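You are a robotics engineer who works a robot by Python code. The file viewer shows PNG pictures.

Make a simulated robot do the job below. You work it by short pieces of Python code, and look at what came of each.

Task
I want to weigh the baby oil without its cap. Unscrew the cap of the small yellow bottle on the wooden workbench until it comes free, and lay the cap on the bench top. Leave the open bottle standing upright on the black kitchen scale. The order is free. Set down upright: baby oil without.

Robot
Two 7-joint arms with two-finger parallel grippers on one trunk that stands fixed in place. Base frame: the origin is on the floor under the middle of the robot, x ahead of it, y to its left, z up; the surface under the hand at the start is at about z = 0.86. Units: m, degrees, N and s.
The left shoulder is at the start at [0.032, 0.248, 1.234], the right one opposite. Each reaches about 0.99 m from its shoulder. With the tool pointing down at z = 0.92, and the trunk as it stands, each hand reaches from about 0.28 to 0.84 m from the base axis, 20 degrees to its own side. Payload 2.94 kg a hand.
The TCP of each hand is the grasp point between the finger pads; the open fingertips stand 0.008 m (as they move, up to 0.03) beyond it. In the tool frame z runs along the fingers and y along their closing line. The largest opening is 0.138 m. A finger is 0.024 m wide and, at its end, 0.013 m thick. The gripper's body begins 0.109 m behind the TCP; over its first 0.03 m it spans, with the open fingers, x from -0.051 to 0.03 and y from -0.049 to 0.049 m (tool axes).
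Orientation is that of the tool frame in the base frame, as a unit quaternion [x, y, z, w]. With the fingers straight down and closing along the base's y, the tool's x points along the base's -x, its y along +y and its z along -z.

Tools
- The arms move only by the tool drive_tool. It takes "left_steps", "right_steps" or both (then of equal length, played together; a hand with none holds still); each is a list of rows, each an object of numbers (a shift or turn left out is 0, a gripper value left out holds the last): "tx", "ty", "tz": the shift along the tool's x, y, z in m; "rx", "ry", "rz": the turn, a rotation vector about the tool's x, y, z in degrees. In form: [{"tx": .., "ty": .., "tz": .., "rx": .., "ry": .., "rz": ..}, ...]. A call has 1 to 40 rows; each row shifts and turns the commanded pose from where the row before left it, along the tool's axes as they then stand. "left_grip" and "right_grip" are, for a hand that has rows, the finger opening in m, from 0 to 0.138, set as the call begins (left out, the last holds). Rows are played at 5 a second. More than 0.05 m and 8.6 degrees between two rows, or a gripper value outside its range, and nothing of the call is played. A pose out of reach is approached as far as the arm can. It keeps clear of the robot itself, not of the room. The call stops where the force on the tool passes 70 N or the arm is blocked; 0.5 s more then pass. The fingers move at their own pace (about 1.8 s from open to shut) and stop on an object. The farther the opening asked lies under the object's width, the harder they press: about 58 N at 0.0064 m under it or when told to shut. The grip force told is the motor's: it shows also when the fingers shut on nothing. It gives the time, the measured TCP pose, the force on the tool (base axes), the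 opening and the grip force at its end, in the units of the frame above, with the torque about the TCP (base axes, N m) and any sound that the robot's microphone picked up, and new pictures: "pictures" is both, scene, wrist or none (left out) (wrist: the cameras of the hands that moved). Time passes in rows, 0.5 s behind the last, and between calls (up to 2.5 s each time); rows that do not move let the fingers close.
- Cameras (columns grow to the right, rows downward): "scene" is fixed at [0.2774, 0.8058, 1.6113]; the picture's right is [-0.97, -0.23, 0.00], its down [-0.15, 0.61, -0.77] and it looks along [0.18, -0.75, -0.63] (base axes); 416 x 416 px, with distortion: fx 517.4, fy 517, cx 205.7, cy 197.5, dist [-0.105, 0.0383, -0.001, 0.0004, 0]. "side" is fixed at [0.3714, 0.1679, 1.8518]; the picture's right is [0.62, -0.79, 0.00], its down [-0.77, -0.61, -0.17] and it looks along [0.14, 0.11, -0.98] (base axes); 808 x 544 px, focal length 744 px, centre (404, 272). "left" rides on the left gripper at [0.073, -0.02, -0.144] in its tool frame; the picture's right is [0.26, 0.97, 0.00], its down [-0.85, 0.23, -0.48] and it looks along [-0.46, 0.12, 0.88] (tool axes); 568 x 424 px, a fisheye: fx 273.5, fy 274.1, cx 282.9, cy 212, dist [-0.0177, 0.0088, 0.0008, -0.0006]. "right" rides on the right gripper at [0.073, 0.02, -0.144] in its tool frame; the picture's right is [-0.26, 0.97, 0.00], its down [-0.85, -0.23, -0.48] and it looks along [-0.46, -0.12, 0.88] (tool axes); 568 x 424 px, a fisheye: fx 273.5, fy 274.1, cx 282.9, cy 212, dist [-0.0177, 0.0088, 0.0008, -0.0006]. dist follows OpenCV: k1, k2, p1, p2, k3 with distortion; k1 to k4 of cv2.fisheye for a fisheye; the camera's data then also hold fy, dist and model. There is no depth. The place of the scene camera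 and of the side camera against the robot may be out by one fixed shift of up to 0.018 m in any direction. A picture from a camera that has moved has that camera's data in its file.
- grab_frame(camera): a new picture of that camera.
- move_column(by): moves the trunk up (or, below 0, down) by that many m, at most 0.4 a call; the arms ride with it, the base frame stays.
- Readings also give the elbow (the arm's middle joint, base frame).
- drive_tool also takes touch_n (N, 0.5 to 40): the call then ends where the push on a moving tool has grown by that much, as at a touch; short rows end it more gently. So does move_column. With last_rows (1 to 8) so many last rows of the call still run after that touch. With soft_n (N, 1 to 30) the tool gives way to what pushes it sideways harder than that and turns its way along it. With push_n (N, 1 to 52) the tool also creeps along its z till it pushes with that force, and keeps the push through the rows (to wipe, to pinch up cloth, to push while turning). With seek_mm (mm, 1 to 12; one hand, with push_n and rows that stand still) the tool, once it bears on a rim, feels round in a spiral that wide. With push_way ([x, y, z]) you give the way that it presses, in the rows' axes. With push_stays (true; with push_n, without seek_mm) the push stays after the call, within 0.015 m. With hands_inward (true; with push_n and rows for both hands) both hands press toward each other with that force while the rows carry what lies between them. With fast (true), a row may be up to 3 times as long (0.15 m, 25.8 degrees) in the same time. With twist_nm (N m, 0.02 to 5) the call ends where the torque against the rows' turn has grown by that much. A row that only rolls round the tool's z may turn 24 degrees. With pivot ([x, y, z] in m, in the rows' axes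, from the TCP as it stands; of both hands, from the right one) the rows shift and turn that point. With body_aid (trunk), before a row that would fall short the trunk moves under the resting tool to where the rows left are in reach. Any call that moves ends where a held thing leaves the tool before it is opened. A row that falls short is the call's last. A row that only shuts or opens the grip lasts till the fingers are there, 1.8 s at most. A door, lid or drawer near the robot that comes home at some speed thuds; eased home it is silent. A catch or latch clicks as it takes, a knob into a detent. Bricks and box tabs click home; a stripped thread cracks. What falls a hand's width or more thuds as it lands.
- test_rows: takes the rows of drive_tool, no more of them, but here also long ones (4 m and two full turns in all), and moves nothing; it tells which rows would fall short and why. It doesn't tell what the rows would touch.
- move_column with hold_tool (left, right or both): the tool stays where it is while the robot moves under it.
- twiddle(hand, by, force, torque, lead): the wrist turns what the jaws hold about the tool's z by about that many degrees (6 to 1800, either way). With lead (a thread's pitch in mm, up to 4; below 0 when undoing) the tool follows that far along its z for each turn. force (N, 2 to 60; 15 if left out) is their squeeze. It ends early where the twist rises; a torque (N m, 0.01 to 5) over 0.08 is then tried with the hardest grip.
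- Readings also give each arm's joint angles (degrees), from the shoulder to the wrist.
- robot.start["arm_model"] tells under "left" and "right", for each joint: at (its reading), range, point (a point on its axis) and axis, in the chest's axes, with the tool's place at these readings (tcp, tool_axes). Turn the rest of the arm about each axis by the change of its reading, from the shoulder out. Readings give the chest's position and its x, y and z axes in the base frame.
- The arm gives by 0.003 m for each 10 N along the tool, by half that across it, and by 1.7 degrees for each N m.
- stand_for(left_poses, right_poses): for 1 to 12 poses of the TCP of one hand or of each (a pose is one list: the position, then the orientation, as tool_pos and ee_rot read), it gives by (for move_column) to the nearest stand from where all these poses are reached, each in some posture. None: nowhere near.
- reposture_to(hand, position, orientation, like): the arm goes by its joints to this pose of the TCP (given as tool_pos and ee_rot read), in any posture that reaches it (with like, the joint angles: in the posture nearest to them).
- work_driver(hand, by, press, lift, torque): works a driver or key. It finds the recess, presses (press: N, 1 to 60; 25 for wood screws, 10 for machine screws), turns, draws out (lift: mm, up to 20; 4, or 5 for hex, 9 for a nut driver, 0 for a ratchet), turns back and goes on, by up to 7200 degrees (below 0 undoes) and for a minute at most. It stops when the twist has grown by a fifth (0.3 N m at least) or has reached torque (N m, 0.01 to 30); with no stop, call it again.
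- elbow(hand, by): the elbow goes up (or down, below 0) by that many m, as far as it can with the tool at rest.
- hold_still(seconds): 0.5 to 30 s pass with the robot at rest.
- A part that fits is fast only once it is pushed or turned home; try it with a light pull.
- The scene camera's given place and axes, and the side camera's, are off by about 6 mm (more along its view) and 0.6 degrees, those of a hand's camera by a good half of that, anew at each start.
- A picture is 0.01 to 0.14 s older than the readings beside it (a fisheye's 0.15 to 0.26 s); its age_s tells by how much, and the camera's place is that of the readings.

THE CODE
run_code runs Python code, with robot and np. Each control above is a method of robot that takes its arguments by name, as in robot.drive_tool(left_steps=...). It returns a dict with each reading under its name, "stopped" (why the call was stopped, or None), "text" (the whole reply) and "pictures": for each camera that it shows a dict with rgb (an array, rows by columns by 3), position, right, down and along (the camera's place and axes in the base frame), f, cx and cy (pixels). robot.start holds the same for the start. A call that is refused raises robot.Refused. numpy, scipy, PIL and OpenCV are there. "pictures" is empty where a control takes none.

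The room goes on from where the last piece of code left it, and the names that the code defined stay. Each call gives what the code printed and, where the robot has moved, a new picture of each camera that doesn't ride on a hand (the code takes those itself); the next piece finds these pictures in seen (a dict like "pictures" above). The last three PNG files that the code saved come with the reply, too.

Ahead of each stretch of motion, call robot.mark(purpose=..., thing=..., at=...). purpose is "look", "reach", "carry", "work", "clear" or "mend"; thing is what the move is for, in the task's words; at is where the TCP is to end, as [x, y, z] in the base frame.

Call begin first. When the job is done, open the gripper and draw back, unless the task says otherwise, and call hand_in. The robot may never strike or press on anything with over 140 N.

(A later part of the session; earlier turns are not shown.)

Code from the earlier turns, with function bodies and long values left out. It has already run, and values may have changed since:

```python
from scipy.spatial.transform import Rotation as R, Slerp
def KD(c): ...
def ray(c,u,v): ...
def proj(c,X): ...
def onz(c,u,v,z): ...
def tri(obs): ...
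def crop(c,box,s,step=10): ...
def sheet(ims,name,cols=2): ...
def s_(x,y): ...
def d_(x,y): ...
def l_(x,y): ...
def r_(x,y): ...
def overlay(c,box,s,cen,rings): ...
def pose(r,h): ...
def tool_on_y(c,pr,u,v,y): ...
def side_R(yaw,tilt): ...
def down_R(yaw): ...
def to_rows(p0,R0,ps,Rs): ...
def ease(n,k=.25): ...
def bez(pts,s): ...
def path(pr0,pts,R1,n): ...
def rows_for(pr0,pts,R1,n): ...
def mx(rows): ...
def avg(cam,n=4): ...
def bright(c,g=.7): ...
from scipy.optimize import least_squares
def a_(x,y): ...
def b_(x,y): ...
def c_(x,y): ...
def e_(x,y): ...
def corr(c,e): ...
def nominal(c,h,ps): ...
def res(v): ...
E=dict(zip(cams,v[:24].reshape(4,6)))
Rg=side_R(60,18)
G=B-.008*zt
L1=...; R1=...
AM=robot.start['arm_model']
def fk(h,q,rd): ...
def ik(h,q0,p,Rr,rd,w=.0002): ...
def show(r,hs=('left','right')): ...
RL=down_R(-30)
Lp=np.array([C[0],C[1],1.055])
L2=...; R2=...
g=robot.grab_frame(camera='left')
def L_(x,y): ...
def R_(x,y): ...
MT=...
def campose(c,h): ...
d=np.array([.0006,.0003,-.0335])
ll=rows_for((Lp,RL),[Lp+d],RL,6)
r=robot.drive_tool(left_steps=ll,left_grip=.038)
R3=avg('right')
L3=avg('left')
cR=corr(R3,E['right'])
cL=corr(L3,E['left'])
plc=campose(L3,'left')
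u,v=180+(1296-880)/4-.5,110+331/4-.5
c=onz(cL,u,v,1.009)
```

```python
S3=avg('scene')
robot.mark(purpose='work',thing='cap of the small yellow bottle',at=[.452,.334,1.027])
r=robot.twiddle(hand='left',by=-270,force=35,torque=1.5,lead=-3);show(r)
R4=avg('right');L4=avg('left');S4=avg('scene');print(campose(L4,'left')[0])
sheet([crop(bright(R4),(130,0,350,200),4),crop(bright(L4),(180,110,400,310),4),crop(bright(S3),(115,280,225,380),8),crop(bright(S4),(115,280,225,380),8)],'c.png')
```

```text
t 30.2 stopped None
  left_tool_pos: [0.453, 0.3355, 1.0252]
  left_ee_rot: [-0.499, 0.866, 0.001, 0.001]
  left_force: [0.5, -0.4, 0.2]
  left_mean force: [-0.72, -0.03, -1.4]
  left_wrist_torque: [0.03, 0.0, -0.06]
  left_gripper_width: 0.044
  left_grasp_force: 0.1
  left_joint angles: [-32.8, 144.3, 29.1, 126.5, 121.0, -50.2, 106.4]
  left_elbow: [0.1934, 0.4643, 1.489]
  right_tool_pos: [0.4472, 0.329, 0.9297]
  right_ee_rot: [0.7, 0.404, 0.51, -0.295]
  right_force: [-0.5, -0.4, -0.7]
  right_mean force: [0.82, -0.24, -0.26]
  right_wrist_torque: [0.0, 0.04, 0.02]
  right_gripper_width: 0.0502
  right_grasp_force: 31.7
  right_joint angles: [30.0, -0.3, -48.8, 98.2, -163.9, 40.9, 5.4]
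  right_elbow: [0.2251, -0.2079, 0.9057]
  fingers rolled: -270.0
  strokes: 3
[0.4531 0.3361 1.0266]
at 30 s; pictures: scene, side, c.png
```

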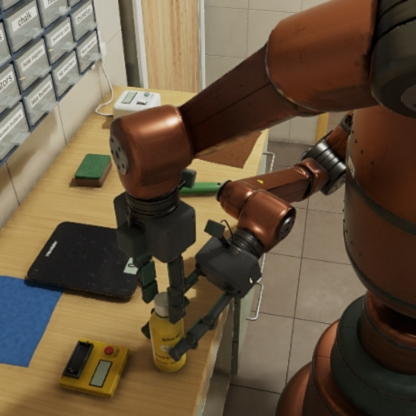

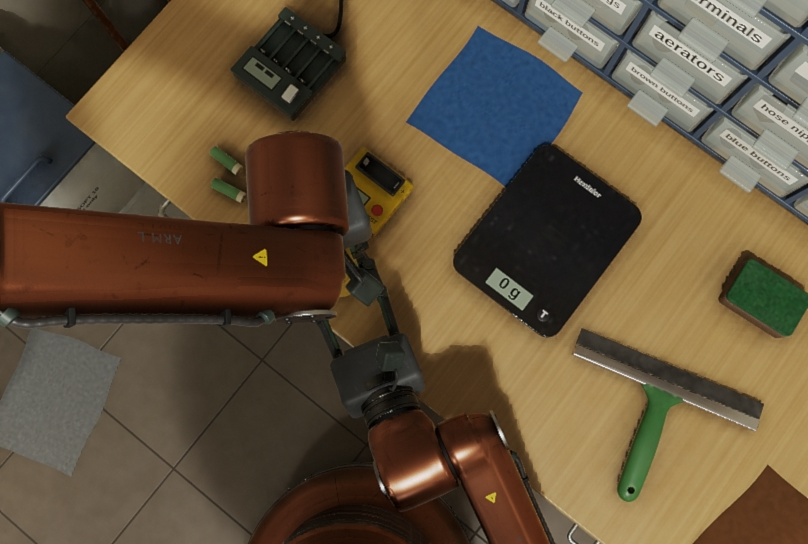

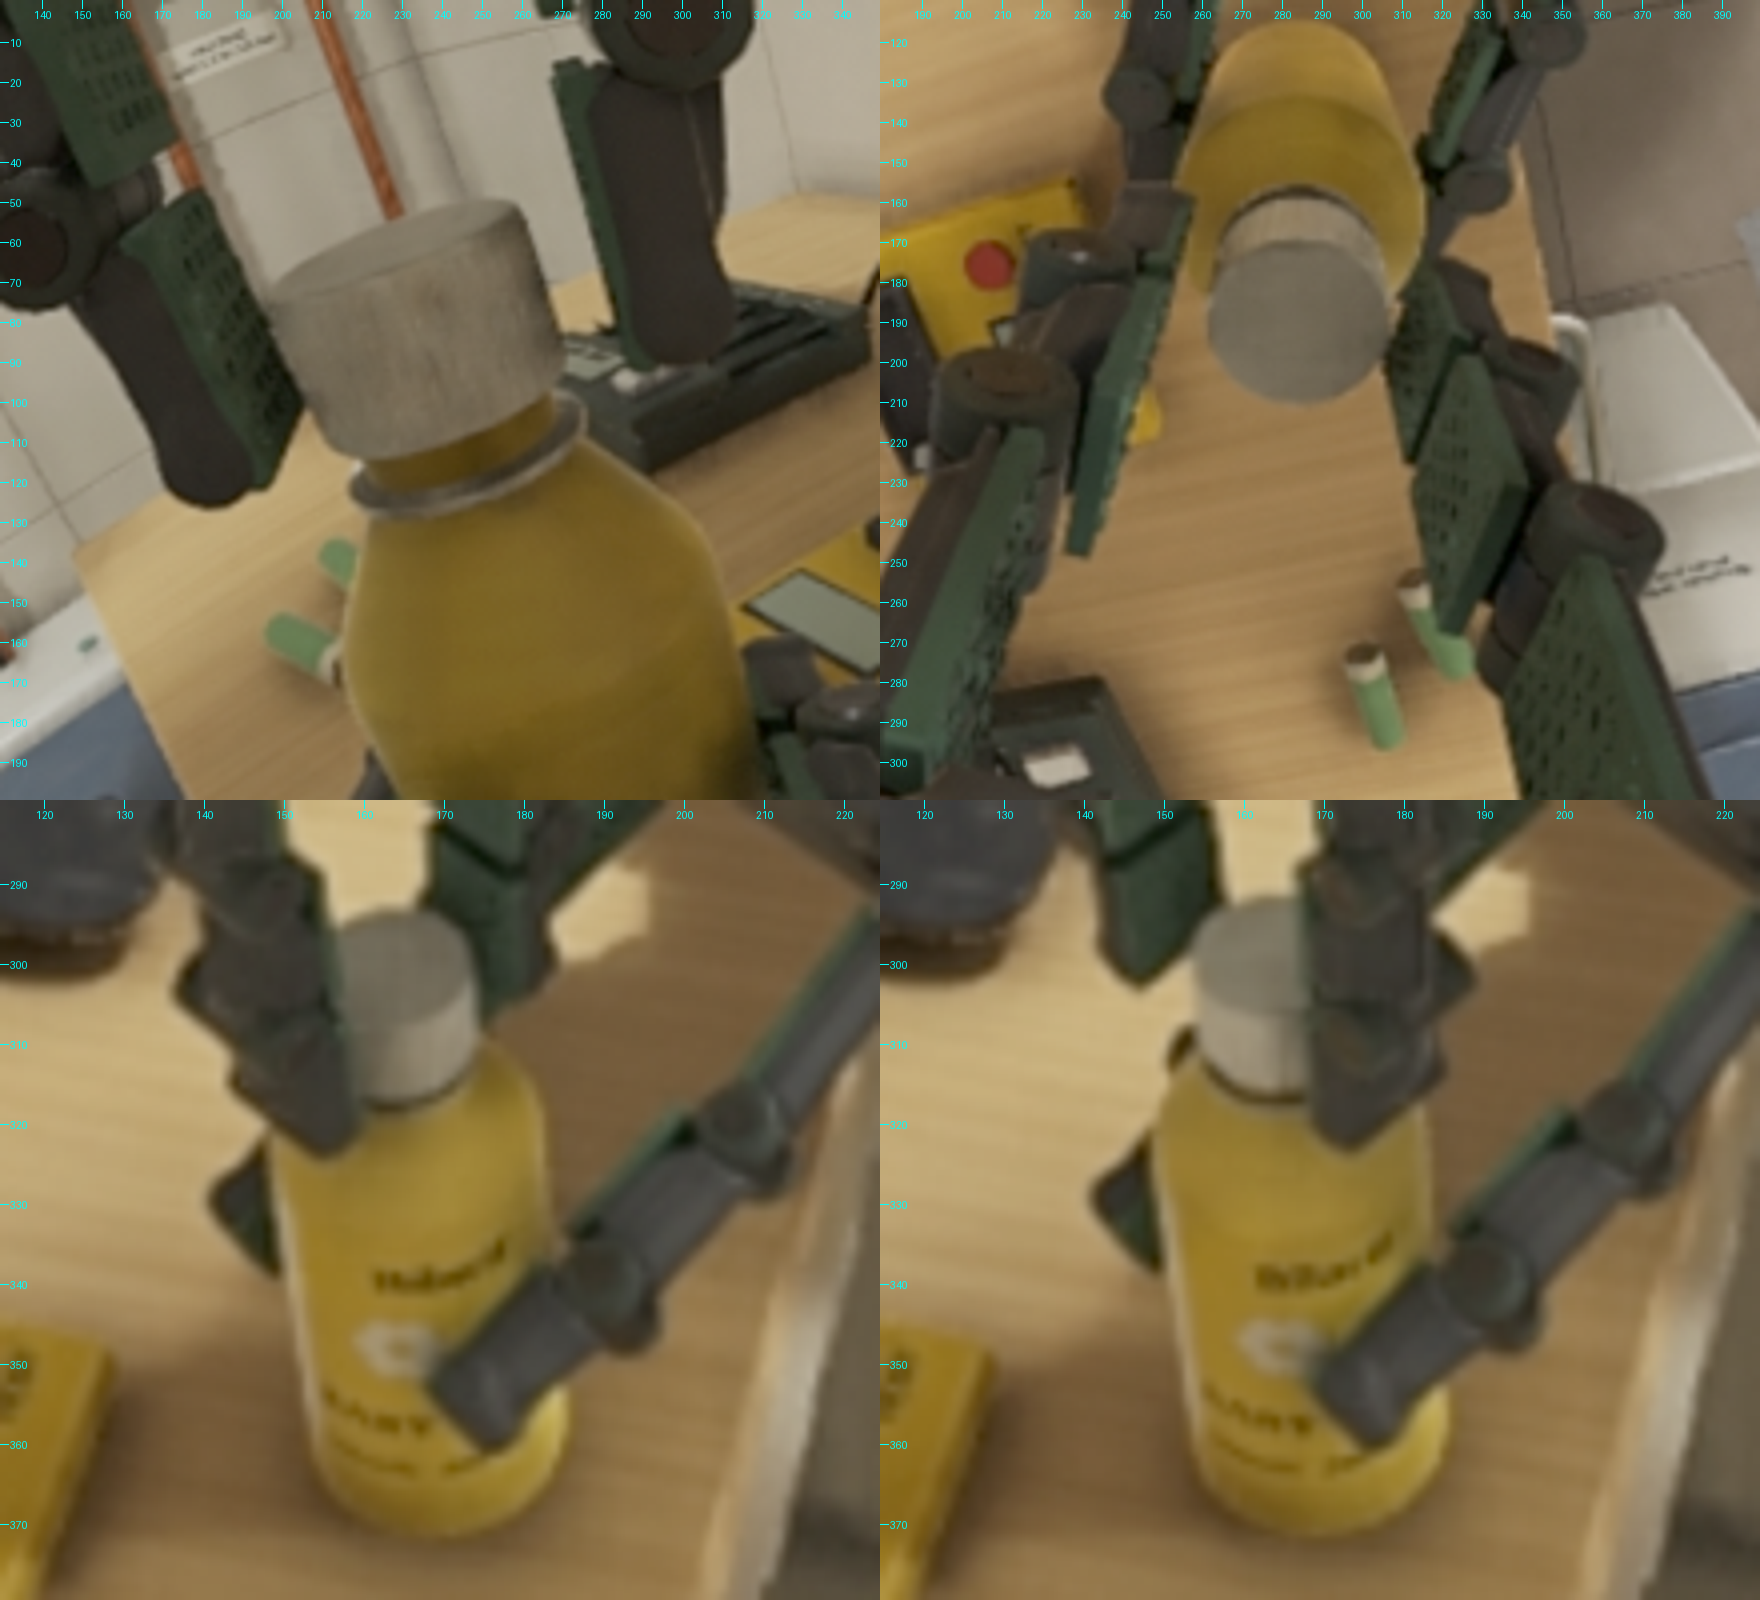

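```python
robot.mark(purpose='work',thing='cap of the small yellow bottle',at=[.452,.334,1.032])
r=robot.drive_tool(left_steps=[{'rz':a,'tz':.0002} for a in (12,22,22,22,12)],left_grip=.039);show(r,('left',))
if not r['stopped']:
    r=robot.twiddle(hand='left',by=-810,force=20,torque=.8,lead=-3);show(r)
R5=avg('right');L5=avg('left');S5=avg('scene');print(campose(L5,'left')[0])
sheet([crop(bright(R5),(130,0,350,200),4),crop(bright(L5),(180,110,400,310),4),crop(bright(S4),(115,280,225,380),8),crop(bright(S5),(115,280,225,380),8)],'c.png')
```

```text
t 31.8 stopped None
  left_tool_pos: [0.4511, 0.3358, 1.0243]
  left_ee_rot: [0.257, 0.966, 0.004, 0.0]
  left_force: [-0.2, -0.2, -1.0]
  left_wrist_torque: [0.01, 0.0, 0.0]
  left_gripper_width: 0.039
  left_grasp_force: 0.0
  left_joint angles: [-46.3, 134.6, 46.5, 127.0, 110.8, -61.1, 23.2]
  left_elbow: [0.1873, 0.5181, 1.438]
  left joints allow a turn about the tool's z of: [190.0, -150.0]
t 38.8 stopped it has come off its thread and is still held
  left_tool_pos: [0.4515, 0.3346, 1.0291]
  left_ee_rot: [0.767, -0.641, -0.001, -0.002]
  left_force: [-0.1, -0.6, -0.3]
  left_wrist_torque: [0.0, -0.01, 0.01]
  left_gripper_width: 0.0292
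  left_grasp_force: 57.9
  left_joint angles: [-36.4, 139.5, 35.2, 126.7, 117.1, -55.4, 149.3]
  left_elbow: [0.1903, 0.4925, 1.4677]
  right_tool_pos: [0.4484, 0.3276, 0.931]
  right_ee_rot: [0.7, 0.404, 0.51, -0.294]
  right_force: [0.4, 1.0, -1.2]
  right_wrist_torque: [-0.07, 0.04, 0.03]
  right_gripper_width: 0.0502
  right_grasp_force: 32.3
  right_joint angles: [30.1, -0.4, -48.7, 98.2, -163.9, 41.0, 5.4]
  right_elbow: [0.2267, -0.2055, 0.9062]
  fingers rolled: -130.0
  strokes: 2
  stopped: it has come off its thread and is still held
[0.4515 0.3354 1.0307]
at 39 s; pictures: scene, side, c.png
```

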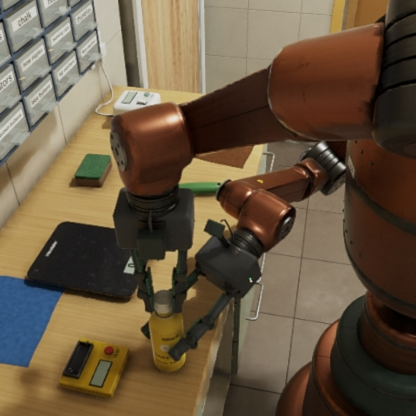

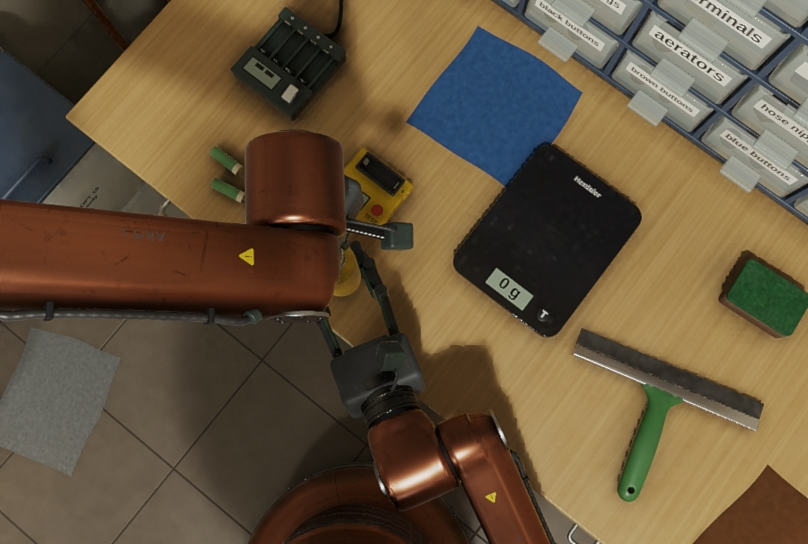

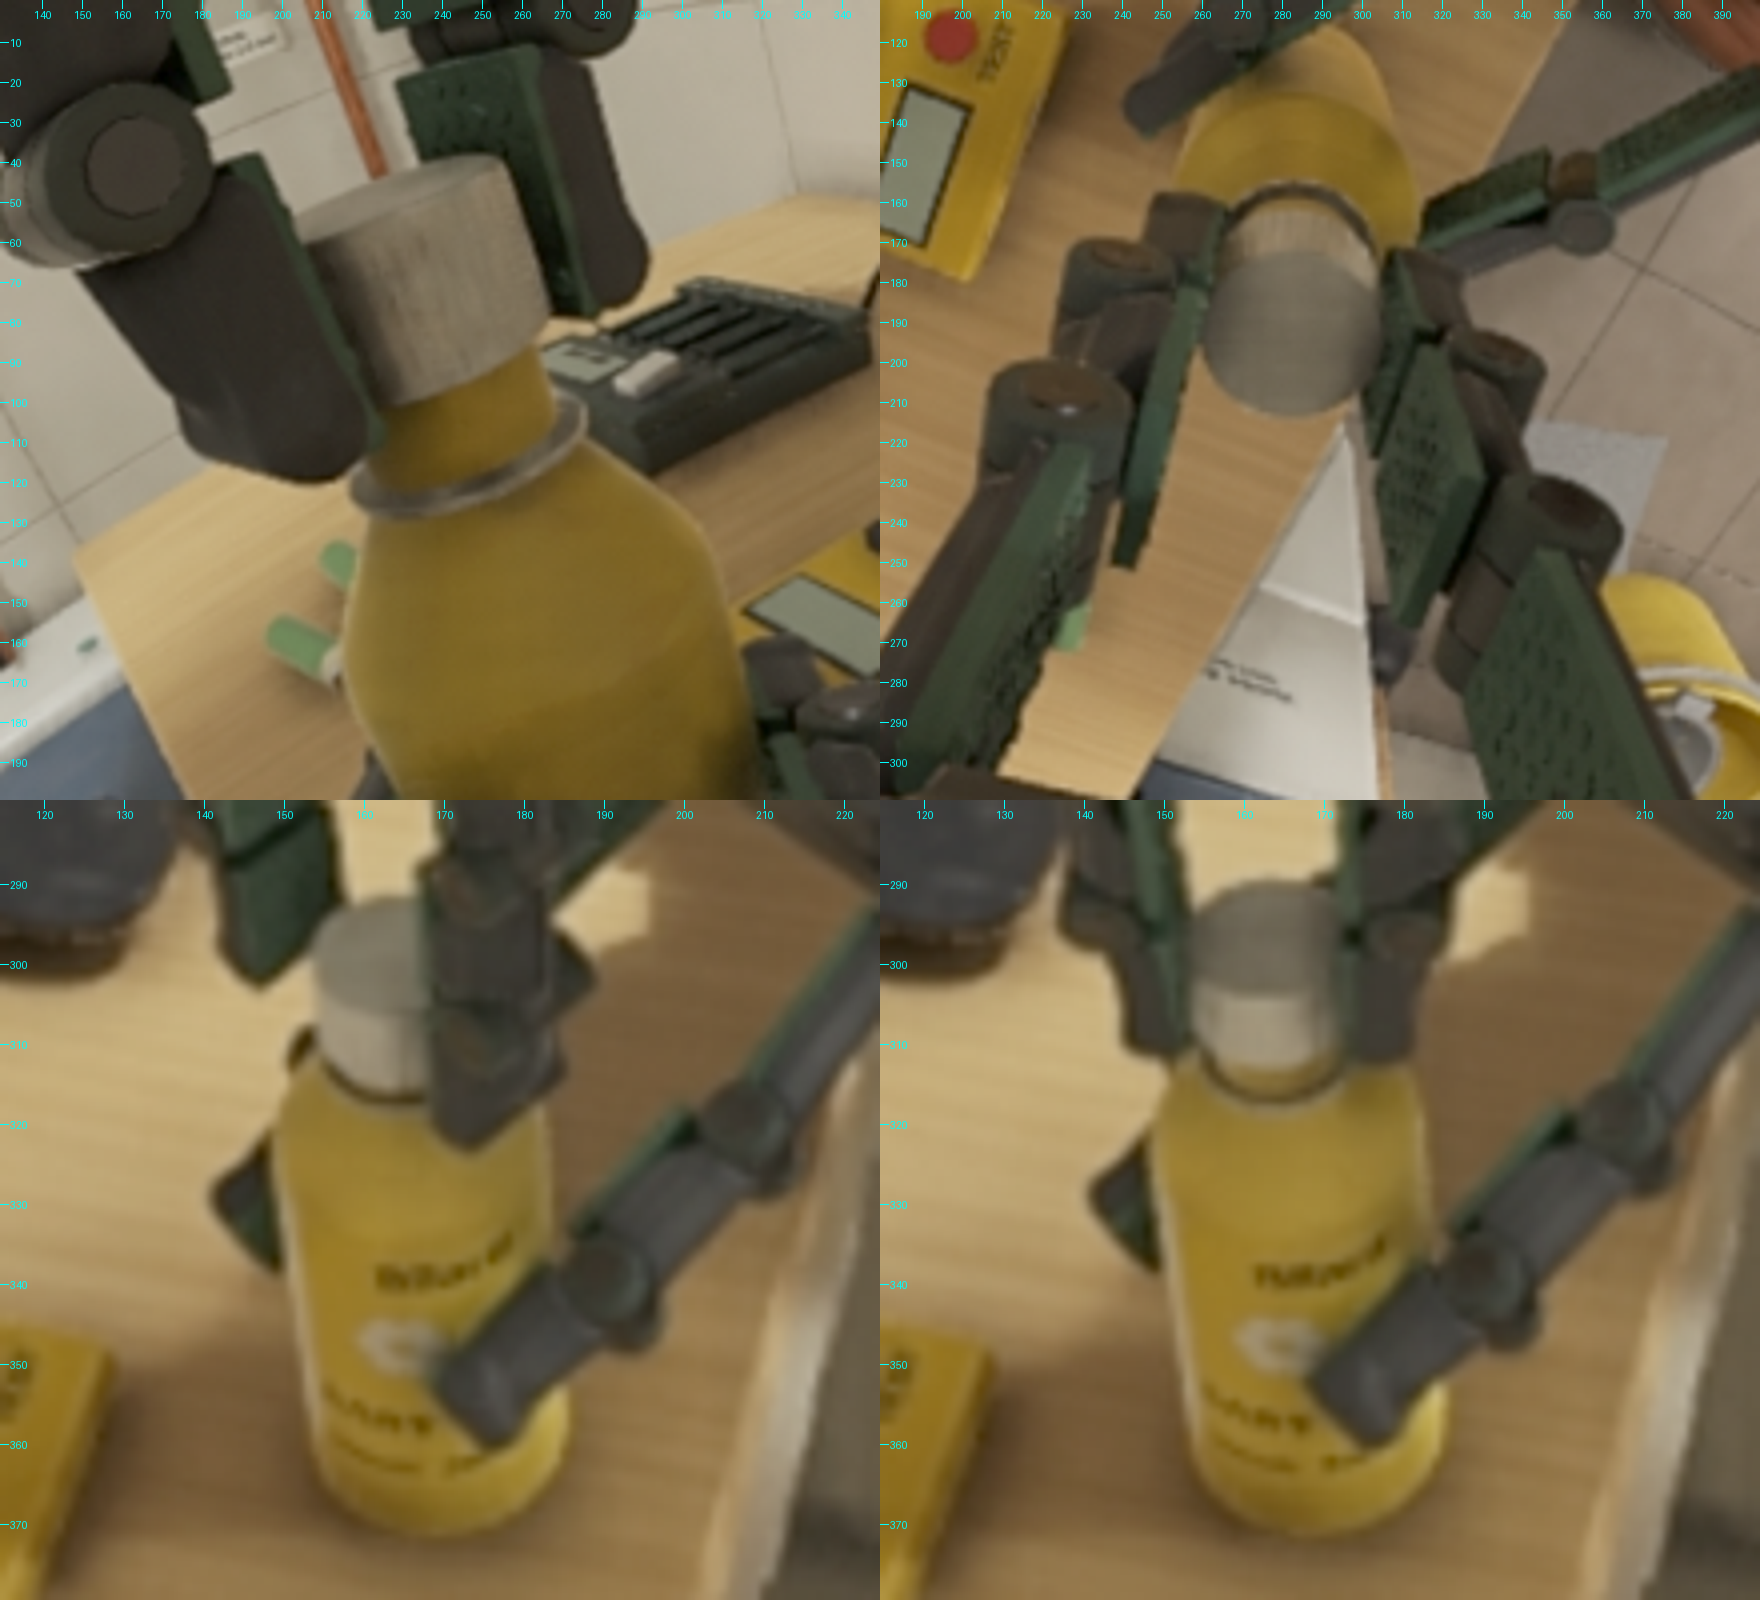

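```python
plc=pose(r,'left');Lup=plc[0]+[0,0,.055]
robot.mark(purpose='carry',thing='cap of the small yellow bottle',at=Lup.tolist())
r=robot.drive_tool(left_steps=rows_for(plc,[Lup],plc[1],8),touch_n=7);show(r)
R6=avg('right');L6=avg('left');S6=avg('scene')
sheet([crop(bright(R6),(130,0,400,300),3),crop(bright(S6),(105,255,225,380),7)],'c.png')
prc=(G,Rg)
for yaw in [50,55,60]:
    R2_=side_R(yaw,18);S=np.array([.660,.150,.943+.012])-.008*R2_.apply([0,0,1])
    ps,Rs=path(prc,[G+[0,0,.06],G+[.05,-.08,.065],S+[0,0,.045],S],R2_,24)
    q=np.array(r['right_joint angles']);out=[]
    for p,Rr in zip(ps,Rs):
        q,e=ik('right',q,p,Rr,r);out.append(fk('right',q,r)[2][3:5].round(3).ravel())
    print(yaw,q.round(0),robot.test_rows(right_steps=to_rows(G,Rg,ps,Rs))['text']);print(np.c_[ps-G,np.array(out)][2::3])
```

```text
t 41.8 stopped None
  left_tool_pos: [0.4533, 0.3367, 1.0857]
  left_ee_rot: [0.767, -0.642, -0.001, -0.002]
  left_force: [-0.3, -0.1, -0.5]
  left_wrist_torque: [-0.01, -0.04, 0.04]
  left_gripper_width: 0.0292
  left_grasp_force: 58.2
  left_joint angles: [-32.9, 135.3, 41.1, 124.5, 121.1, -65.9, 147.8]
  left_elbow: [0.167, 0.5075, 1.4692]
  right_tool_pos: [0.4484, 0.3273, 0.9308]
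  right_ee_rot: [0.7, 0.404, 0.511, -0.295]
  right_force: [-0.6, 0.3, -3.0]
  right_wrist_torque: [0.0, 0.01, 0.0]
  right_gripper_width: 0.0502
  right_grasp_force: 32.0
  right_joint angles: [30.0, -0.3, -48.7, 98.3, -163.9, 41.0, 5.4]
  right_elbow: [0.2267, -0.2065, 0.9081]
  left joints allow a turn about the tool's z of: [320.0, -30.0]
50 [  38.   17.  -33.   89. -136.   35.   -9.] every row is in reach
[[ 0.0005 -0.0008  0.0094  0.222  -0.2     0.903   0.284  -0.105   0.922 ]
 [ 0.0091 -0.0122  0.0319  0.22   -0.197   0.902   0.284  -0.105   0.929 ]
 [ 0.0378 -0.0441  0.0507  0.235  -0.216   0.908   0.302  -0.128   0.939 ]
 [ 0.0834 -0.0875  0.06    0.256  -0.247   0.919   0.33   -0.165   0.95  ]
 [ 0.1375 -0.1327  0.0607  0.278  -0.281   0.936   0.36   -0.205   0.961 ]
 [ 0.1855 -0.1689  0.0519  0.292  -0.306   0.951   0.382  -0.235   0.967 ]
 [ 0.2055 -0.1829  0.0369  0.294  -0.312   0.954   0.387  -0.245   0.963 ]
 [ 0.207  -0.1839  0.03    0.292  -0.312   0.952   0.385  -0.245   0.959 ]]
55 [  43.   23.  -40.   85. -122.   29.  -15.] every row is in reach
[[ 0.0005 -0.0008  0.0094  0.229  -0.203   0.906   0.289  -0.107   0.925 ]
 [ 0.0091 -0.0122  0.0319  0.237  -0.207   0.91    0.297  -0.112   0.936 ]
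 [ 0.0379 -0.0442  0.0507  0.255  -0.23    0.919   0.319  -0.139   0.948 ]
 [ 0.0836 -0.0876  0.06    0.279  -0.267   0.935   0.35   -0.18    0.962 ]
 [ 0.1378 -0.1329  0.0607  0.301  -0.305   0.958   0.381  -0.224   0.977 ]
 [ 0.1859 -0.1693  0.0519  0.315  -0.33    0.979   0.404  -0.257   0.986 ]
 [ 0.206  -0.1833  0.0369  0.318  -0.337   0.983   0.41   -0.268   0.983 ]
 [ 0.2075 -0.1843  0.03    0.317  -0.337   0.982   0.409  -0.268   0.979 ]]
60 [  45.   24.  -42.   81. -106.   28.  -30.] every row is in reach
[[ 0.0005 -0.0008  0.0094  0.23   -0.204   0.907   0.29   -0.108   0.925 ]
 [ 0.0092 -0.0123  0.0319  0.241  -0.21    0.912   0.302  -0.115   0.937 ]
 [ 0.0379 -0.0442  0.0507  0.264  -0.236   0.924   0.328  -0.145   0.952 ]
 [ 0.0838 -0.0877  0.06    0.29   -0.276   0.945   0.361  -0.189   0.968 ]
 [ 0.1381 -0.1332  0.0607  0.313  -0.316   0.972   0.394  -0.235   0.985 ]
 [ 0.1864 -0.1696  0.0519  0.326  -0.339   0.992   0.415  -0.267   0.992 ]
 [ 0.2065 -0.1836  0.0369  0.325  -0.342   0.993   0.419  -0.275   0.985 ]
 [ 0.2081 -0.1847  0.03    0.323  -0.341   0.99    0.417  -0.275   0.98  ]]
at 42 s; pictures: scene, side, c.png
```

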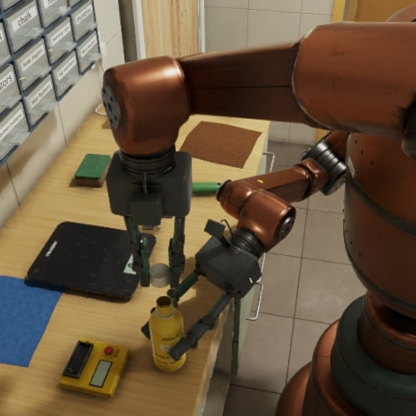

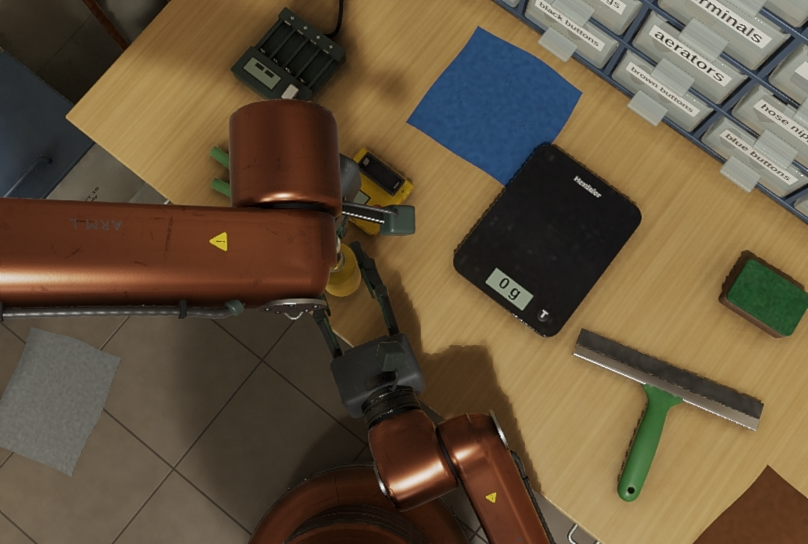

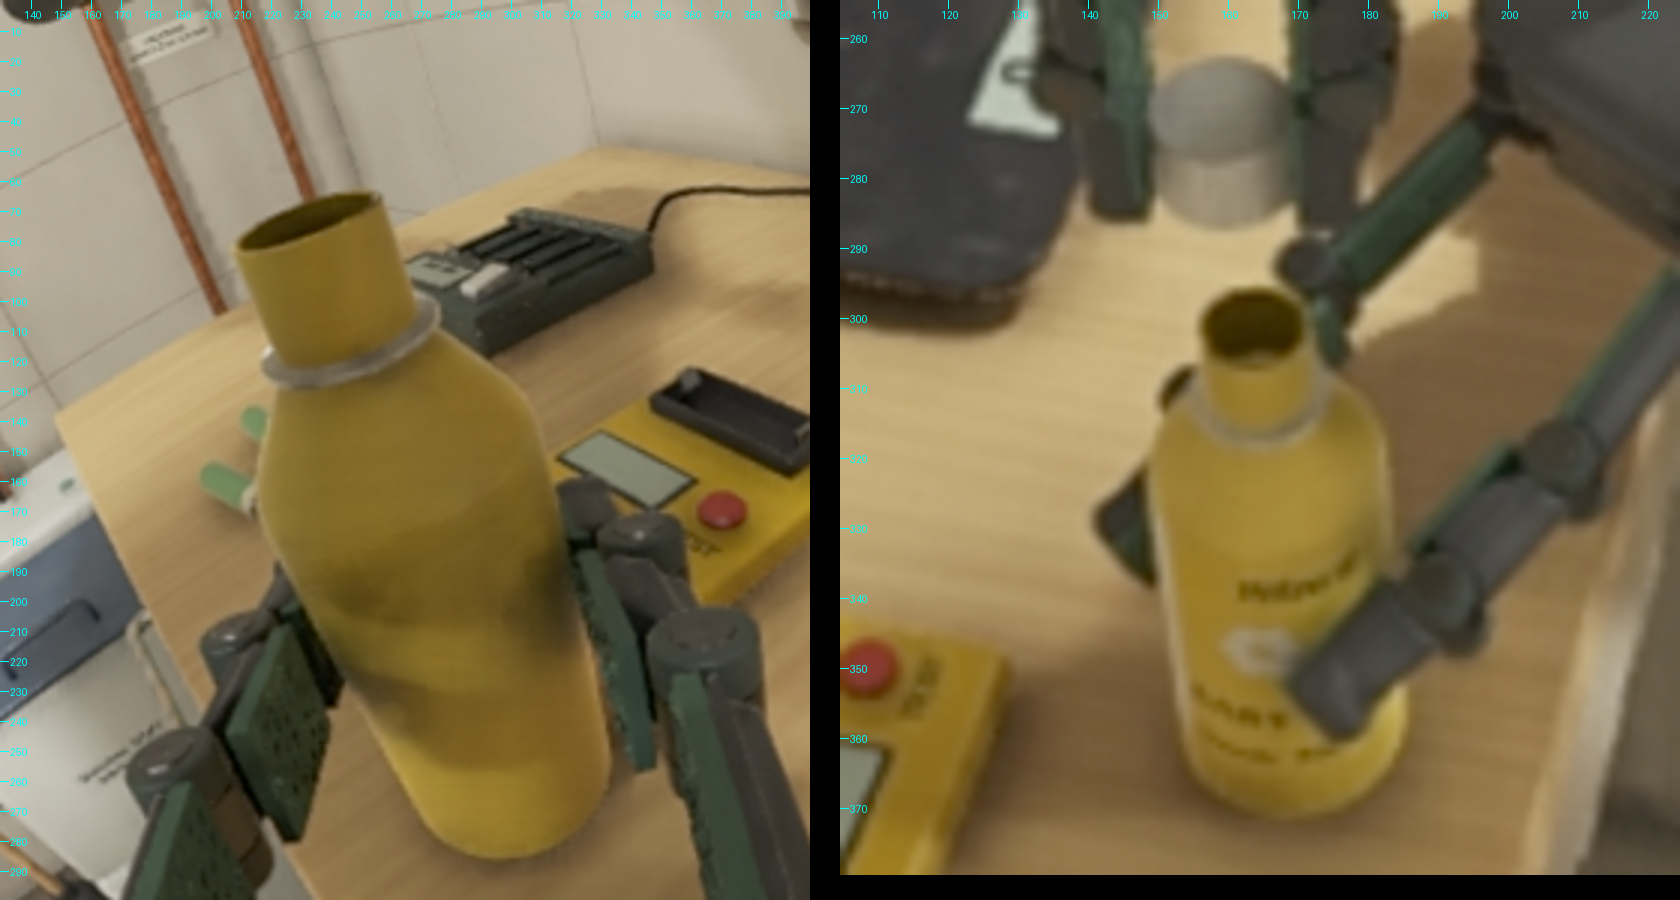

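```python
def axes(h,q,rd):
    m=AM[h];T=np.eye(3);out=[]
    for i in range(7):
        a=np.array(m['axis'][i]);out.append(T@a);T=T@R.from_rotvec(a/np.linalg.norm(a)*np.radians(q[i]-m['at'][i])).as_matrix()
    return np.array(out)@np.array(rd['chest axes'])
q0=np.array(r['right_joint angles'])
a=axes('right',q0,r);pts=fk('right',q0,r)[2];off=(pts[4]-pts[5])@a[5];print('a6',a[5],'offset',off)
cs=corr(seen['side'],E['side']);print(proj(cs,[pts[5]+np.sign(off)*a[5]*k for k in (-.045,0,.065,.115)]))
def low(q):
    a=axes('right',q,r)[5]*np.sign(off);w=fk('right',q,r)[2][5]
    e=w+a*.115;return e,min(e[2],(w-a*.045)[2])-.05*np.sqrt(1-a[2]**2)
print(low(q0))
lo,hi=np.array(AM['right']['range']).T
for yaw in [45,50,55,60]:
    R2_=side_R(yaw,18);S=np.array([.660,.150,.943])-.008*R2_.apply([0,0,1]);q=q0.copy()
    print('yaw',yaw)
    for ey in [-.2,-.25,-.3,-.34,-.37]:
        def f(q):
            p,b,pts=fk('right',q,r);return np.r_[(p-S)*5,(b*R2_.inv()).as_rotvec(),pts[3][1]-ey]
        q=least_squares(f,np.clip(q,lo+.01,hi-.01),bounds=(lo,hi)).x
        print('  ',q.round(0),fk('right',q,r)[2][3].round(3),low(q),np.abs(f(q)).max().round(4))
```

```text
a6 [-0.8758  0.4744 -0.0893] offset -0.06551032849146814
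[[376.6598 481.5379]
 [414.2759 465.2164]
 [468.8089 441.5546]
 [510.918  423.2835]]
(array([0.4266, 0.0615, 1.0179]), np.float64(0.9537706350560771))
yaw 45
   [  25.   -4.  -14.   91. -147.   46.  -30.] [ 0.206 -0.2    0.895] (array([ 0.5393, -0.1111,  0.9697]), np.float64(0.9258652851754516)) 0.0
   [  29.    5.  -22.   91. -146.   41.  -17.] [ 0.238 -0.25   0.908] (array([ 0.552 , -0.1134,  0.9926]), np.float64(0.944592878814272)) 0.0
   [  36.   15.  -32.   92. -148.   37.   -0.] [ 0.278 -0.3    0.939] (array([ 0.563 , -0.1096,  1.0247]), np.float64(0.9746821942522917)) 0.0
   [  45.   24.  -45.   93. -154.   33.   22.] [ 0.325 -0.34   0.992] (array([ 0.5666, -0.0943,  1.0657]), np.float64(0.9622915035751738)) 0.0
   [  57.   31.  -60.   95. -164.   32.   49.] [ 0.371 -0.36   1.064] (array([ 0.5544, -0.0632,  1.1076]), np.float64(0.9579931654516323)) 0.0099
yaw 50
   [  26.   -4.  -11.   88. -139.   48.  -39.] [ 0.213 -0.2    0.898] (array([ 0.5517, -0.1176,  0.9557]), np.float64(0.9157615476068541)) 0.0
   [  30.    5.  -20.   88. -136.   42.  -28.] [ 0.241 -0.25   0.91 ] (array([ 0.5646, -0.1211,  0.9729]), np.float64(0.9283301490323047)) 0.0
   [  36.   14.  -31.   88. -135.   35.  -14.] [ 0.278 -0.3    0.939] (array([ 0.5776, -0.1215,  0.9977]), np.float64(0.9490871436353393)) 0.0
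   [  44.   23.  -43.   89. -138.   29.    3.] [ 0.318 -0.34   0.985] (array([ 0.5873, -0.1152,  1.0316]), np.float64(0.9724844636091688)) 0.0
   [  61.   33.  -65.   93. -158.   24.   47.] [ 0.381 -0.368  1.089] (array([ 0.5751, -0.0742,  1.1044]), np.float64(0.957747927510413)) 0.0022
yaw 55
   [  28.   -4.   -9.   85. -132.   51.  -47.] [ 0.222 -0.2    0.903] (array([ 0.5647, -0.1228,  0.9449]), np.float64(0.9089820825111038)) 0.0
   [  31.    5.  -19.   84. -127.   44.  -38.] [ 0.248 -0.25   0.914] (array([ 0.5767, -0.1263,  0.9572]), np.float64(0.9167775945409962)) 0.0
   [  36.   15.  -30.   84. -123.   35.  -28.] [ 0.281 -0.3    0.941] (array([ 0.5893, -0.1284,  0.974 ]), np.float64(0.9291820258686049)) 0.0
   [  44.   23.  -42.   84. -121.   27.  -15.] [ 0.318 -0.34   0.984] (array([ 0.6011, -0.1278,  0.9965]), np.float64(0.9480533159980247)) 0.0
   [  57.   33.  -61.   86. -131.   16.   14.] [ 0.369 -0.37   1.067] (array([ 0.6117, -0.1132,  1.0519]), np.float64(0.9658367104156727)) 0.0
yaw 60
   [  30.   -4.   -7.   81. -126.   55.  -54.] [ 0.233 -0.2    0.909] (array([ 0.5785, -0.1271,  0.9367]), np.float64(0.9046329194318725)) 0.0
   [  32.    5.  -18.   80. -119.   47.  -47.] [ 0.257 -0.25   0.919] (array([ 0.5891, -0.1301,  0.9451]), np.float64(0.9091369107549906)) 0.0
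   [  37.   15.  -30.   80. -112.   37.  -40.] [ 0.287 -0.3    0.946] (array([ 0.5995, -0.1323,  0.9554]), np.float64(0.9155469611087875)) 0.0
   [  44.   23.  -43.   80. -104.   26.  -33.] [ 0.321 -0.34   0.987] (array([ 0.6084, -0.1334,  0.9662]), np.float64(0.923205163296683)) 0.0
   [ 57.  32. -65.  80. -94.  11. -24.] [ 0.366 -0.37   1.063] (array([ 0.6176, -0.1334,  0.9803]), np.float64(0.934191057356654)) 0.0
at 42 s; pictures: none, as the robot has not moved
```

```python
prc=(pose(r,'right')[0],Rg);g0=prc[0]
RS=side_R(50,18);S=np.array([.661,.150,.925+.018+.010])-.008*RS.apply([0,0,1])
rr=rows_for(prc,[g0+[0,-.005,.04],g0+[.05,-.09,.05],S+[-.01,.01,.035],S],RS,22)
t=robot.test_rows(right_steps=rr)['text'];print(mx(rr),t)
if 'every row' in t:
    robot.mark(purpose='carry',thing='open bottle of baby oil',at=(S-[0,0,.01]).tolist())
    r=robot.drive_tool(right_steps=rr);show(r,('right',))
    if not r['stopped']:
        n=12
        r=robot.drive_tool(right_steps=to_rows(S,RS,[S-[0,0,.0015*(i+1)] for i in range(n)],[RS]*n),touch_n=2.5);show(r,('right',))
R7=avg('right');L7=avg('left');S7=avg('scene');D7=avg('side')
sheet([crop(bright(R7),(130,20,430,330),3),crop(bright(S7),(10,150,190,330),5,20),crop(bright(D7),(430,120,680,370),4,20),crop(L7,(0,0,400,400),2,50)],'c.png')
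```

```text
(np.float64(0.02466925039966704), np.float64(0.6043956043956121)) every row is in reach
t 46.7 stopped None
  right_tool_pos: [0.6536, 0.1448, 0.9539]
  right_ee_rot: [0.733, 0.341, 0.533, -0.25]
  right_force: [-0.5, -0.2, -2.2]
  right_wrist_torque: [-0.02, -0.03, -0.02]
  right_gripper_width: 0.0502
  right_grasp_force: 31.7
  right_joint angles: [38.6, 17.6, -34.1, 88.6, -136.0, 34.0, -8.5]
  right_elbow: [0.2926, -0.3147, 0.956]
  right joints allow a turn about the tool's z of: [90.0, -230.0]
t 49.0 stopped stopped in row 9 (right hand): the force on the tool changed by as much as was asked; the commanded pose now lies on the row's line, as far along as the tool got
  right_tool_pos: [0.6575, 0.1452, 0.9467]
  right_ee_rot: [0.733, 0.341, 0.533, -0.249]
  right_force: [-0.4, 0.4, -1.3]
  right_wrist_torque: [-0.02, -0.02, -0.01]
  right_gripper_width: 0.0502
  right_grasp_force: 32.3
  right_joint angles: [38.4, 17.4, -34.6, 87.6, -135.6, 32.7, -9.3]
  right_elbow: [0.2883, -0.3145, 0.9555]
  right joints allow a turn about the tool's z of: [90.0, -230.0]
  stopped in row 9 (right hand): the force on the tool changed by as much as was asked; the commanded pose now lies on the row's line, as far along as the tool got
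at 49 s; pictures: scene, side, c.png
```

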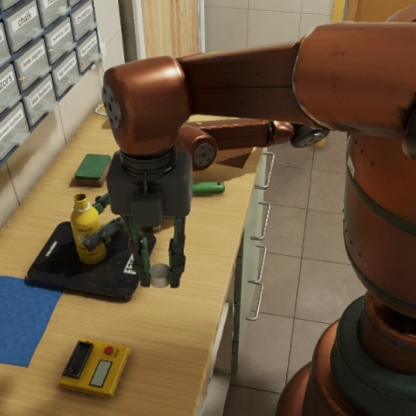

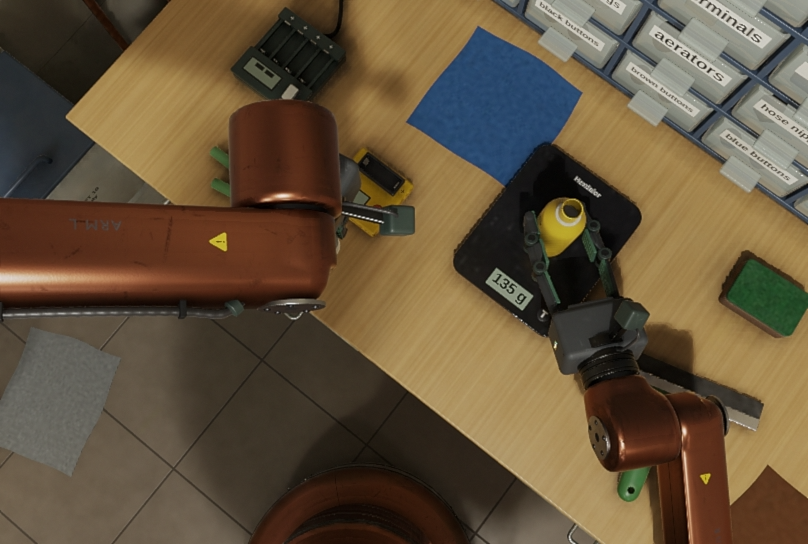

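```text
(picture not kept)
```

```python
prc=(pose(r,'right')[0],RS);zs=RS.apply([0,0,1])
Rend=prc[0]-.13*zs+[0,-.015,.045]
rr=[{},{}]+rows_for(prc,[prc[0]-.08*zs,Rend],RS,12)
t=robot.test_rows(right_steps=rr)['text'];print(mx(rr),t)
if 'every row' in t:
    robot.mark(purpose='clear',thing='open bottle of baby oil',at=Rend.tolist())
    r=robot.drive_tool(right_steps=[{},{}]+rr,right_grip=.09);show(r)
plc=pose(r,'left')
Ld=np.array([.462,.290,.857+.034+.010])
for yaw in (100,70,40):
    ll=rows_for(plc,[[.46,.295,1.02],Ld],down_R(yaw),15);print(yaw,mx(ll),robot.test_rows(left_steps=ll+[{'tz':.02}])['text'])
```

```text
Traceback (most recent call last):
  File "code19", line 5, in <module>
    t=robot.test_rows(right_steps=rr)['text'];print(mx(rr),t)
                                                    ~~^^^^
  File "code5", line 33, in mx
    def mx(rows): return max(np.linalg.norm([r['tx'],r['ty'],r['tz']]) for r in rows),max(np.linalg.norm([r['rx'],r['ry'],r['rz']]) for r in rows)
                         ~~~^^^^^^^^^^^^^^^^^^^^^^^^^^^^^^^^^^^^^^^^^^^^^^^^^^^^^^^^^
  File "code5", line 33, in <genexpr>
    def mx(rows): return max(np.linalg.norm([r['tx'],r['ty'],r['tz']]) for r in rows),max(np.linalg.norm([r['rx'],r['ry'],r['rz']]) for r in rows)
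                                             ~^^^^^^
KeyError: 'tx'
at 49 s; pictures: scene, side
```

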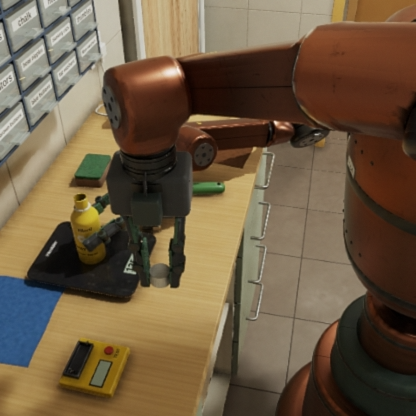

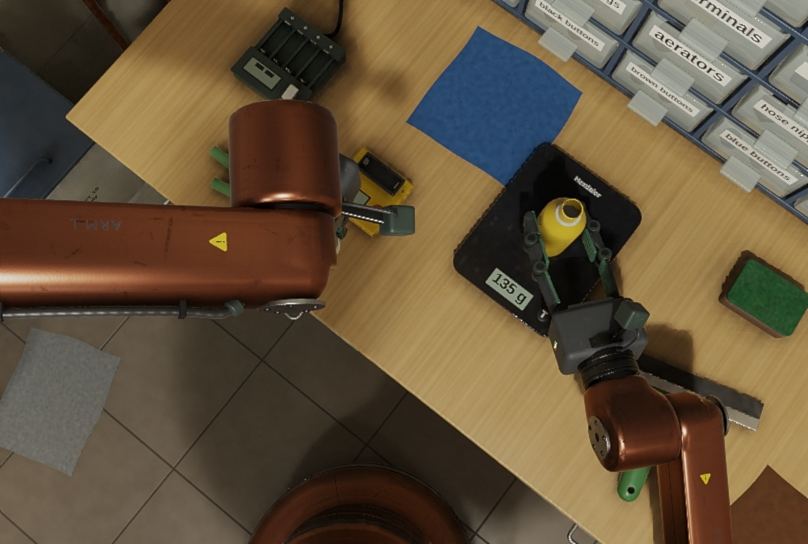

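```python
print(t)
if 'every row' in t:
    robot.mark(purpose='clear',thing='open bottle of baby oil',at=Rend.tolist())
    r=robot.drive_tool(right_steps=[{},{}]+rr,right_grip=.09);show(r)
plc=pose(r,'left')
Ld=np.array([.462,.290,.857+.034+.010])
for yaw in (100,70,40):
    ll=rows_for(plc,[[.46,.295,1.02],Ld],down_R(yaw),15);print(yaw,mx(ll),robot.test_rows(left_steps=ll+[{'tz':.02}])['text'])
```

```text
every row is in reach
t 53.7 stopped None
  left_tool_pos: [0.4529, 0.3366, 1.0858]
  left_ee_rot: [0.767, -0.642, -0.001, -0.002]
  left_force: [0.1, -0.3, -0.6]
  left_wrist_torque: [0.01, 0.01, 0.01]
  left_gripper_width: 0.0292
  left_grasp_force: 57.9
  left_joint angles: [-32.9, 135.3, 41.1, 124.5, 121.1, -65.9, 147.8]
  left_elbow: [0.1659, 0.5084, 1.4688]
  right_tool_pos: [0.5752, 0.0326, 1.0298]
  right_ee_rot: [0.733, 0.341, 0.533, -0.249]
  right_force: [0.3, 0.7, 0.1]
  right_wrist_torque: [-0.01, 0.02, -0.01]
  right_gripper_width: 0.0895
  right_grasp_force: 0.1
  right_joint angles: [29.6, 31.5, -24.5, 115.2, -131.4, 46.9, -2.3]
  right_elbow: [0.2407, -0.414, 0.9569]
  right joints allow a turn about the tool's z of: [120.0, -240.0]
100 (np.float64(0.019077808044579966), np.float64(0.025889772000788278)) left hand would fall short: row 16 (row 16: joint 1, 2 at its end (1 is at the shoulder); short by 0.017 m and 0.0 degrees; another posture of the arm reaches the last pose; with body_aid the robot looks for a place from which the rows are in reach)
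70 (np.float64(0.019077808044579963), np.float64(2.675197143599275)) left hand would fall short: row 16 (row 16: joint 1, 2 at its end (1 is at the shoulder); short by 0.017 m and 0.0 degrees; another posture of the arm reaches the last pose; with body_aid the robot looks for a place from which the rows are in reach)
40 (np.float64(0.019077808044579963), np.float64(5.337868543797197)) left hand would fall short: row 16 (row 16: joint 1, 2 at its end (1 is at the shoulder); short by 0.017 m and 0.0 degrees; another posture of the arm reaches the last pose; with body_aid the robot looks for a place from which the rows are in reach)
at 54 s; pictures: scene, side
```

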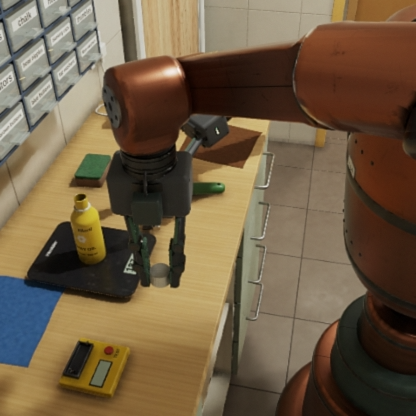

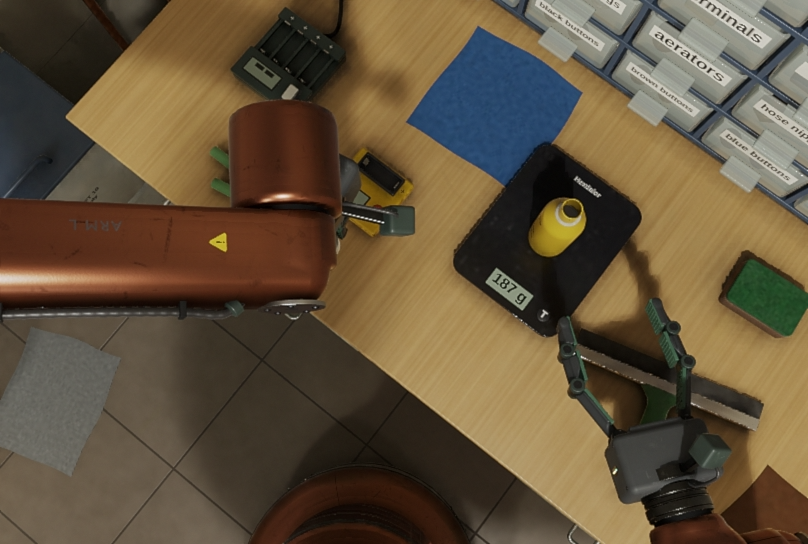

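```python
for xy,yaw in [((.455,.335),30),((.455,.39),30),((.46,.44),80),((.50,.28),100),((.55,.285),90),((.53,.48),90),((.57,.48),90)]:
    Ld=np.array([*xy,.901])
    ll=rows_for(plc,[[*xy,1.02],Ld],down_R(yaw),15);print(xy,yaw,robot.test_rows(left_steps=ll+[{'tz':.005}]*8)['text'])
```

```text
(0.455, 0.335) 30 left hand would fall short: row 23 (row 23: joint 1, 2 at its end (1 is at the shoulder); short by 0.003 m and 0.0 degrees; another posture of the arm reaches the last pose; with body_aid the robot looks for a place from which the rows are in reach)
(0.455, 0.39) 30 every row is in reach
(0.46, 0.44) 80 every row is in reach
(0.5, 0.28) 100 left hand would fall short: row 12, 13, 14, 16, 18, 20, 22, 23 (row 12: joint 1, 2 at its end (1 is at the shoulder); short by 0.016 m and 0.0 degrees; another posture of the arm reaches the last pose; with body_aid the robot looks for a place from which the rows are in reach)
(0.55, 0.285) 90 left hand would fall short: row 10, 11, 12, 13, 14, 16, 18, 20, 22 (row 10: joint 1, 2 at its end (1 is at the shoulder); short by 0.02 m and 1.0 degrees; another posture of the arm reaches the last pose; with body_aid the robot looks for a place from which the rows are in reach)
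(0.53, 0.48) 90 left hand would fall short: row 20, 22, 23 (row 20: joint 1, 2 at its end (1 is at the shoulder); short by 0.007 m and 0.0 degrees; another posture of the arm reaches the last pose; with body_aid the robot looks for a place from which the rows are in reach)
(0.57, 0.48) 90 left hand would fall short: row 12, 13, 14, 16, 18, 20, 22, 23 (row 12: joint 1, 2 at its end (1 is at the shoulder); short by 0.006 m and 0.0 degrees; another posture of the arm reaches the last pose; with body_aid the robot looks for a place from which the rows are in reach)
at 54 s; pictures: scene, side
```

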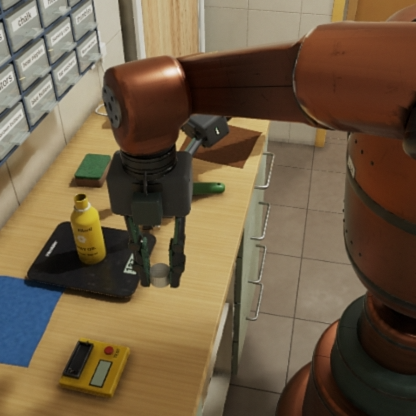

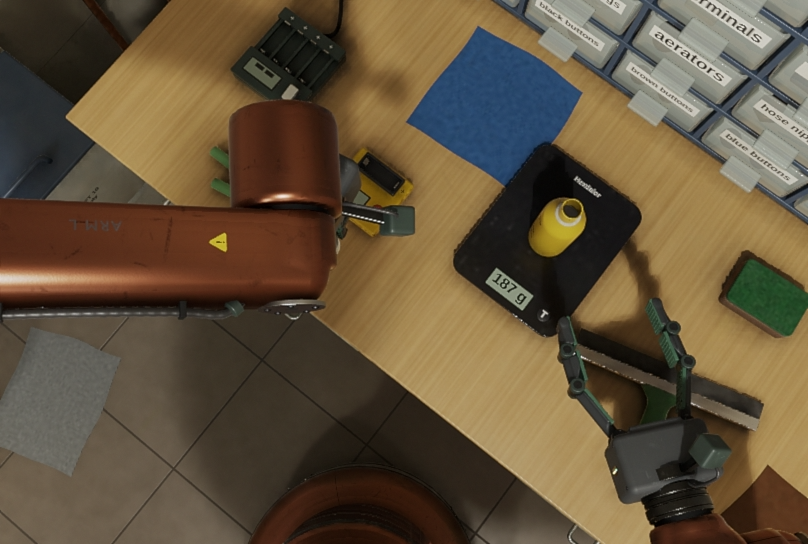

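```python
Ld=np.array([.453,.39,.902]);RD=down_R(30)
ll=rows_for(plc,[[.453,.39,1.02],Ld],RD,15)
t=robot.test_rows(left_steps=ll+[{'tz':.002}]*11)['text'];print(mx(ll),t)
if 'every row' in t:
    robot.mark(purpose='carry',thing='cap of the small yellow bottle',at=[.453,.39,.889])
    r=robot.drive_tool(left_steps=ll);show(r,('left',))
    if not r['stopped']:
        r=robot.drive_tool(left_steps=[{'tz':.002}]*11,touch_n=3);show(r,('left',))
L8=avg('left');S8=avg('scene')
sheet([crop(bright(L8),(160,80,410,330),4,20),crop(bright(S8),(90,296,230,416),7,20)],'c.png')
```

```text
(np.float64(0.01891119362654603), np.float64(6.2254348141361335)) every row is in reach
t 57.3 stopped None
  left_tool_pos: [0.4538, 0.3883, 0.9014]
  left_ee_rot: [-0.26, 0.966, 0.001, -0.001]
  left_force: [0.5, -1.1, -0.7]
  left_wrist_torque: [0.0, 0.0, 0.0]
  left_gripper_width: 0.0292
  left_grasp_force: 57.7
  left_joint angles: [-60.4, 138.6, 37.4, 122.3, 98.8, -44.1, 81.3]
  left_elbow: [0.2249, 0.5179, 1.404]
  left joints allow a turn about the tool's z of: [250.0, -90.0]
t 59.4 stopped stopped in row 8 (left hand): the force on the tool changed by as much as was asked; the commanded pose now lies on the row's line, as far along as the tool got
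  left_tool_pos: [0.4525, 0.3894, 0.8895]
  left_ee_rot: [-0.259, 0.966, 0.001, 0.0]
  left_force: [-0.4, 0.6, 1.1]
  left_wrist_torque: [0.01, 0.01, -0.01]
  left_gripper_width: 0.0292
  left_grasp_force: 58.4
  left_joint angles: [-62.0, 139.6, 36.8, 121.7, 97.4, -42.2, 82.0]
  left_elbow: [0.2308, 0.5156, 1.401]
  left joints allow a turn about the tool's z of: [250.0, -90.0]
  stopped in row 8 (left hand): the force on the tool changed by as much as was asked; the commanded pose now lies on the row's line, as far along as the tool got
at 59 s; pictures: scene, side, c.png
```

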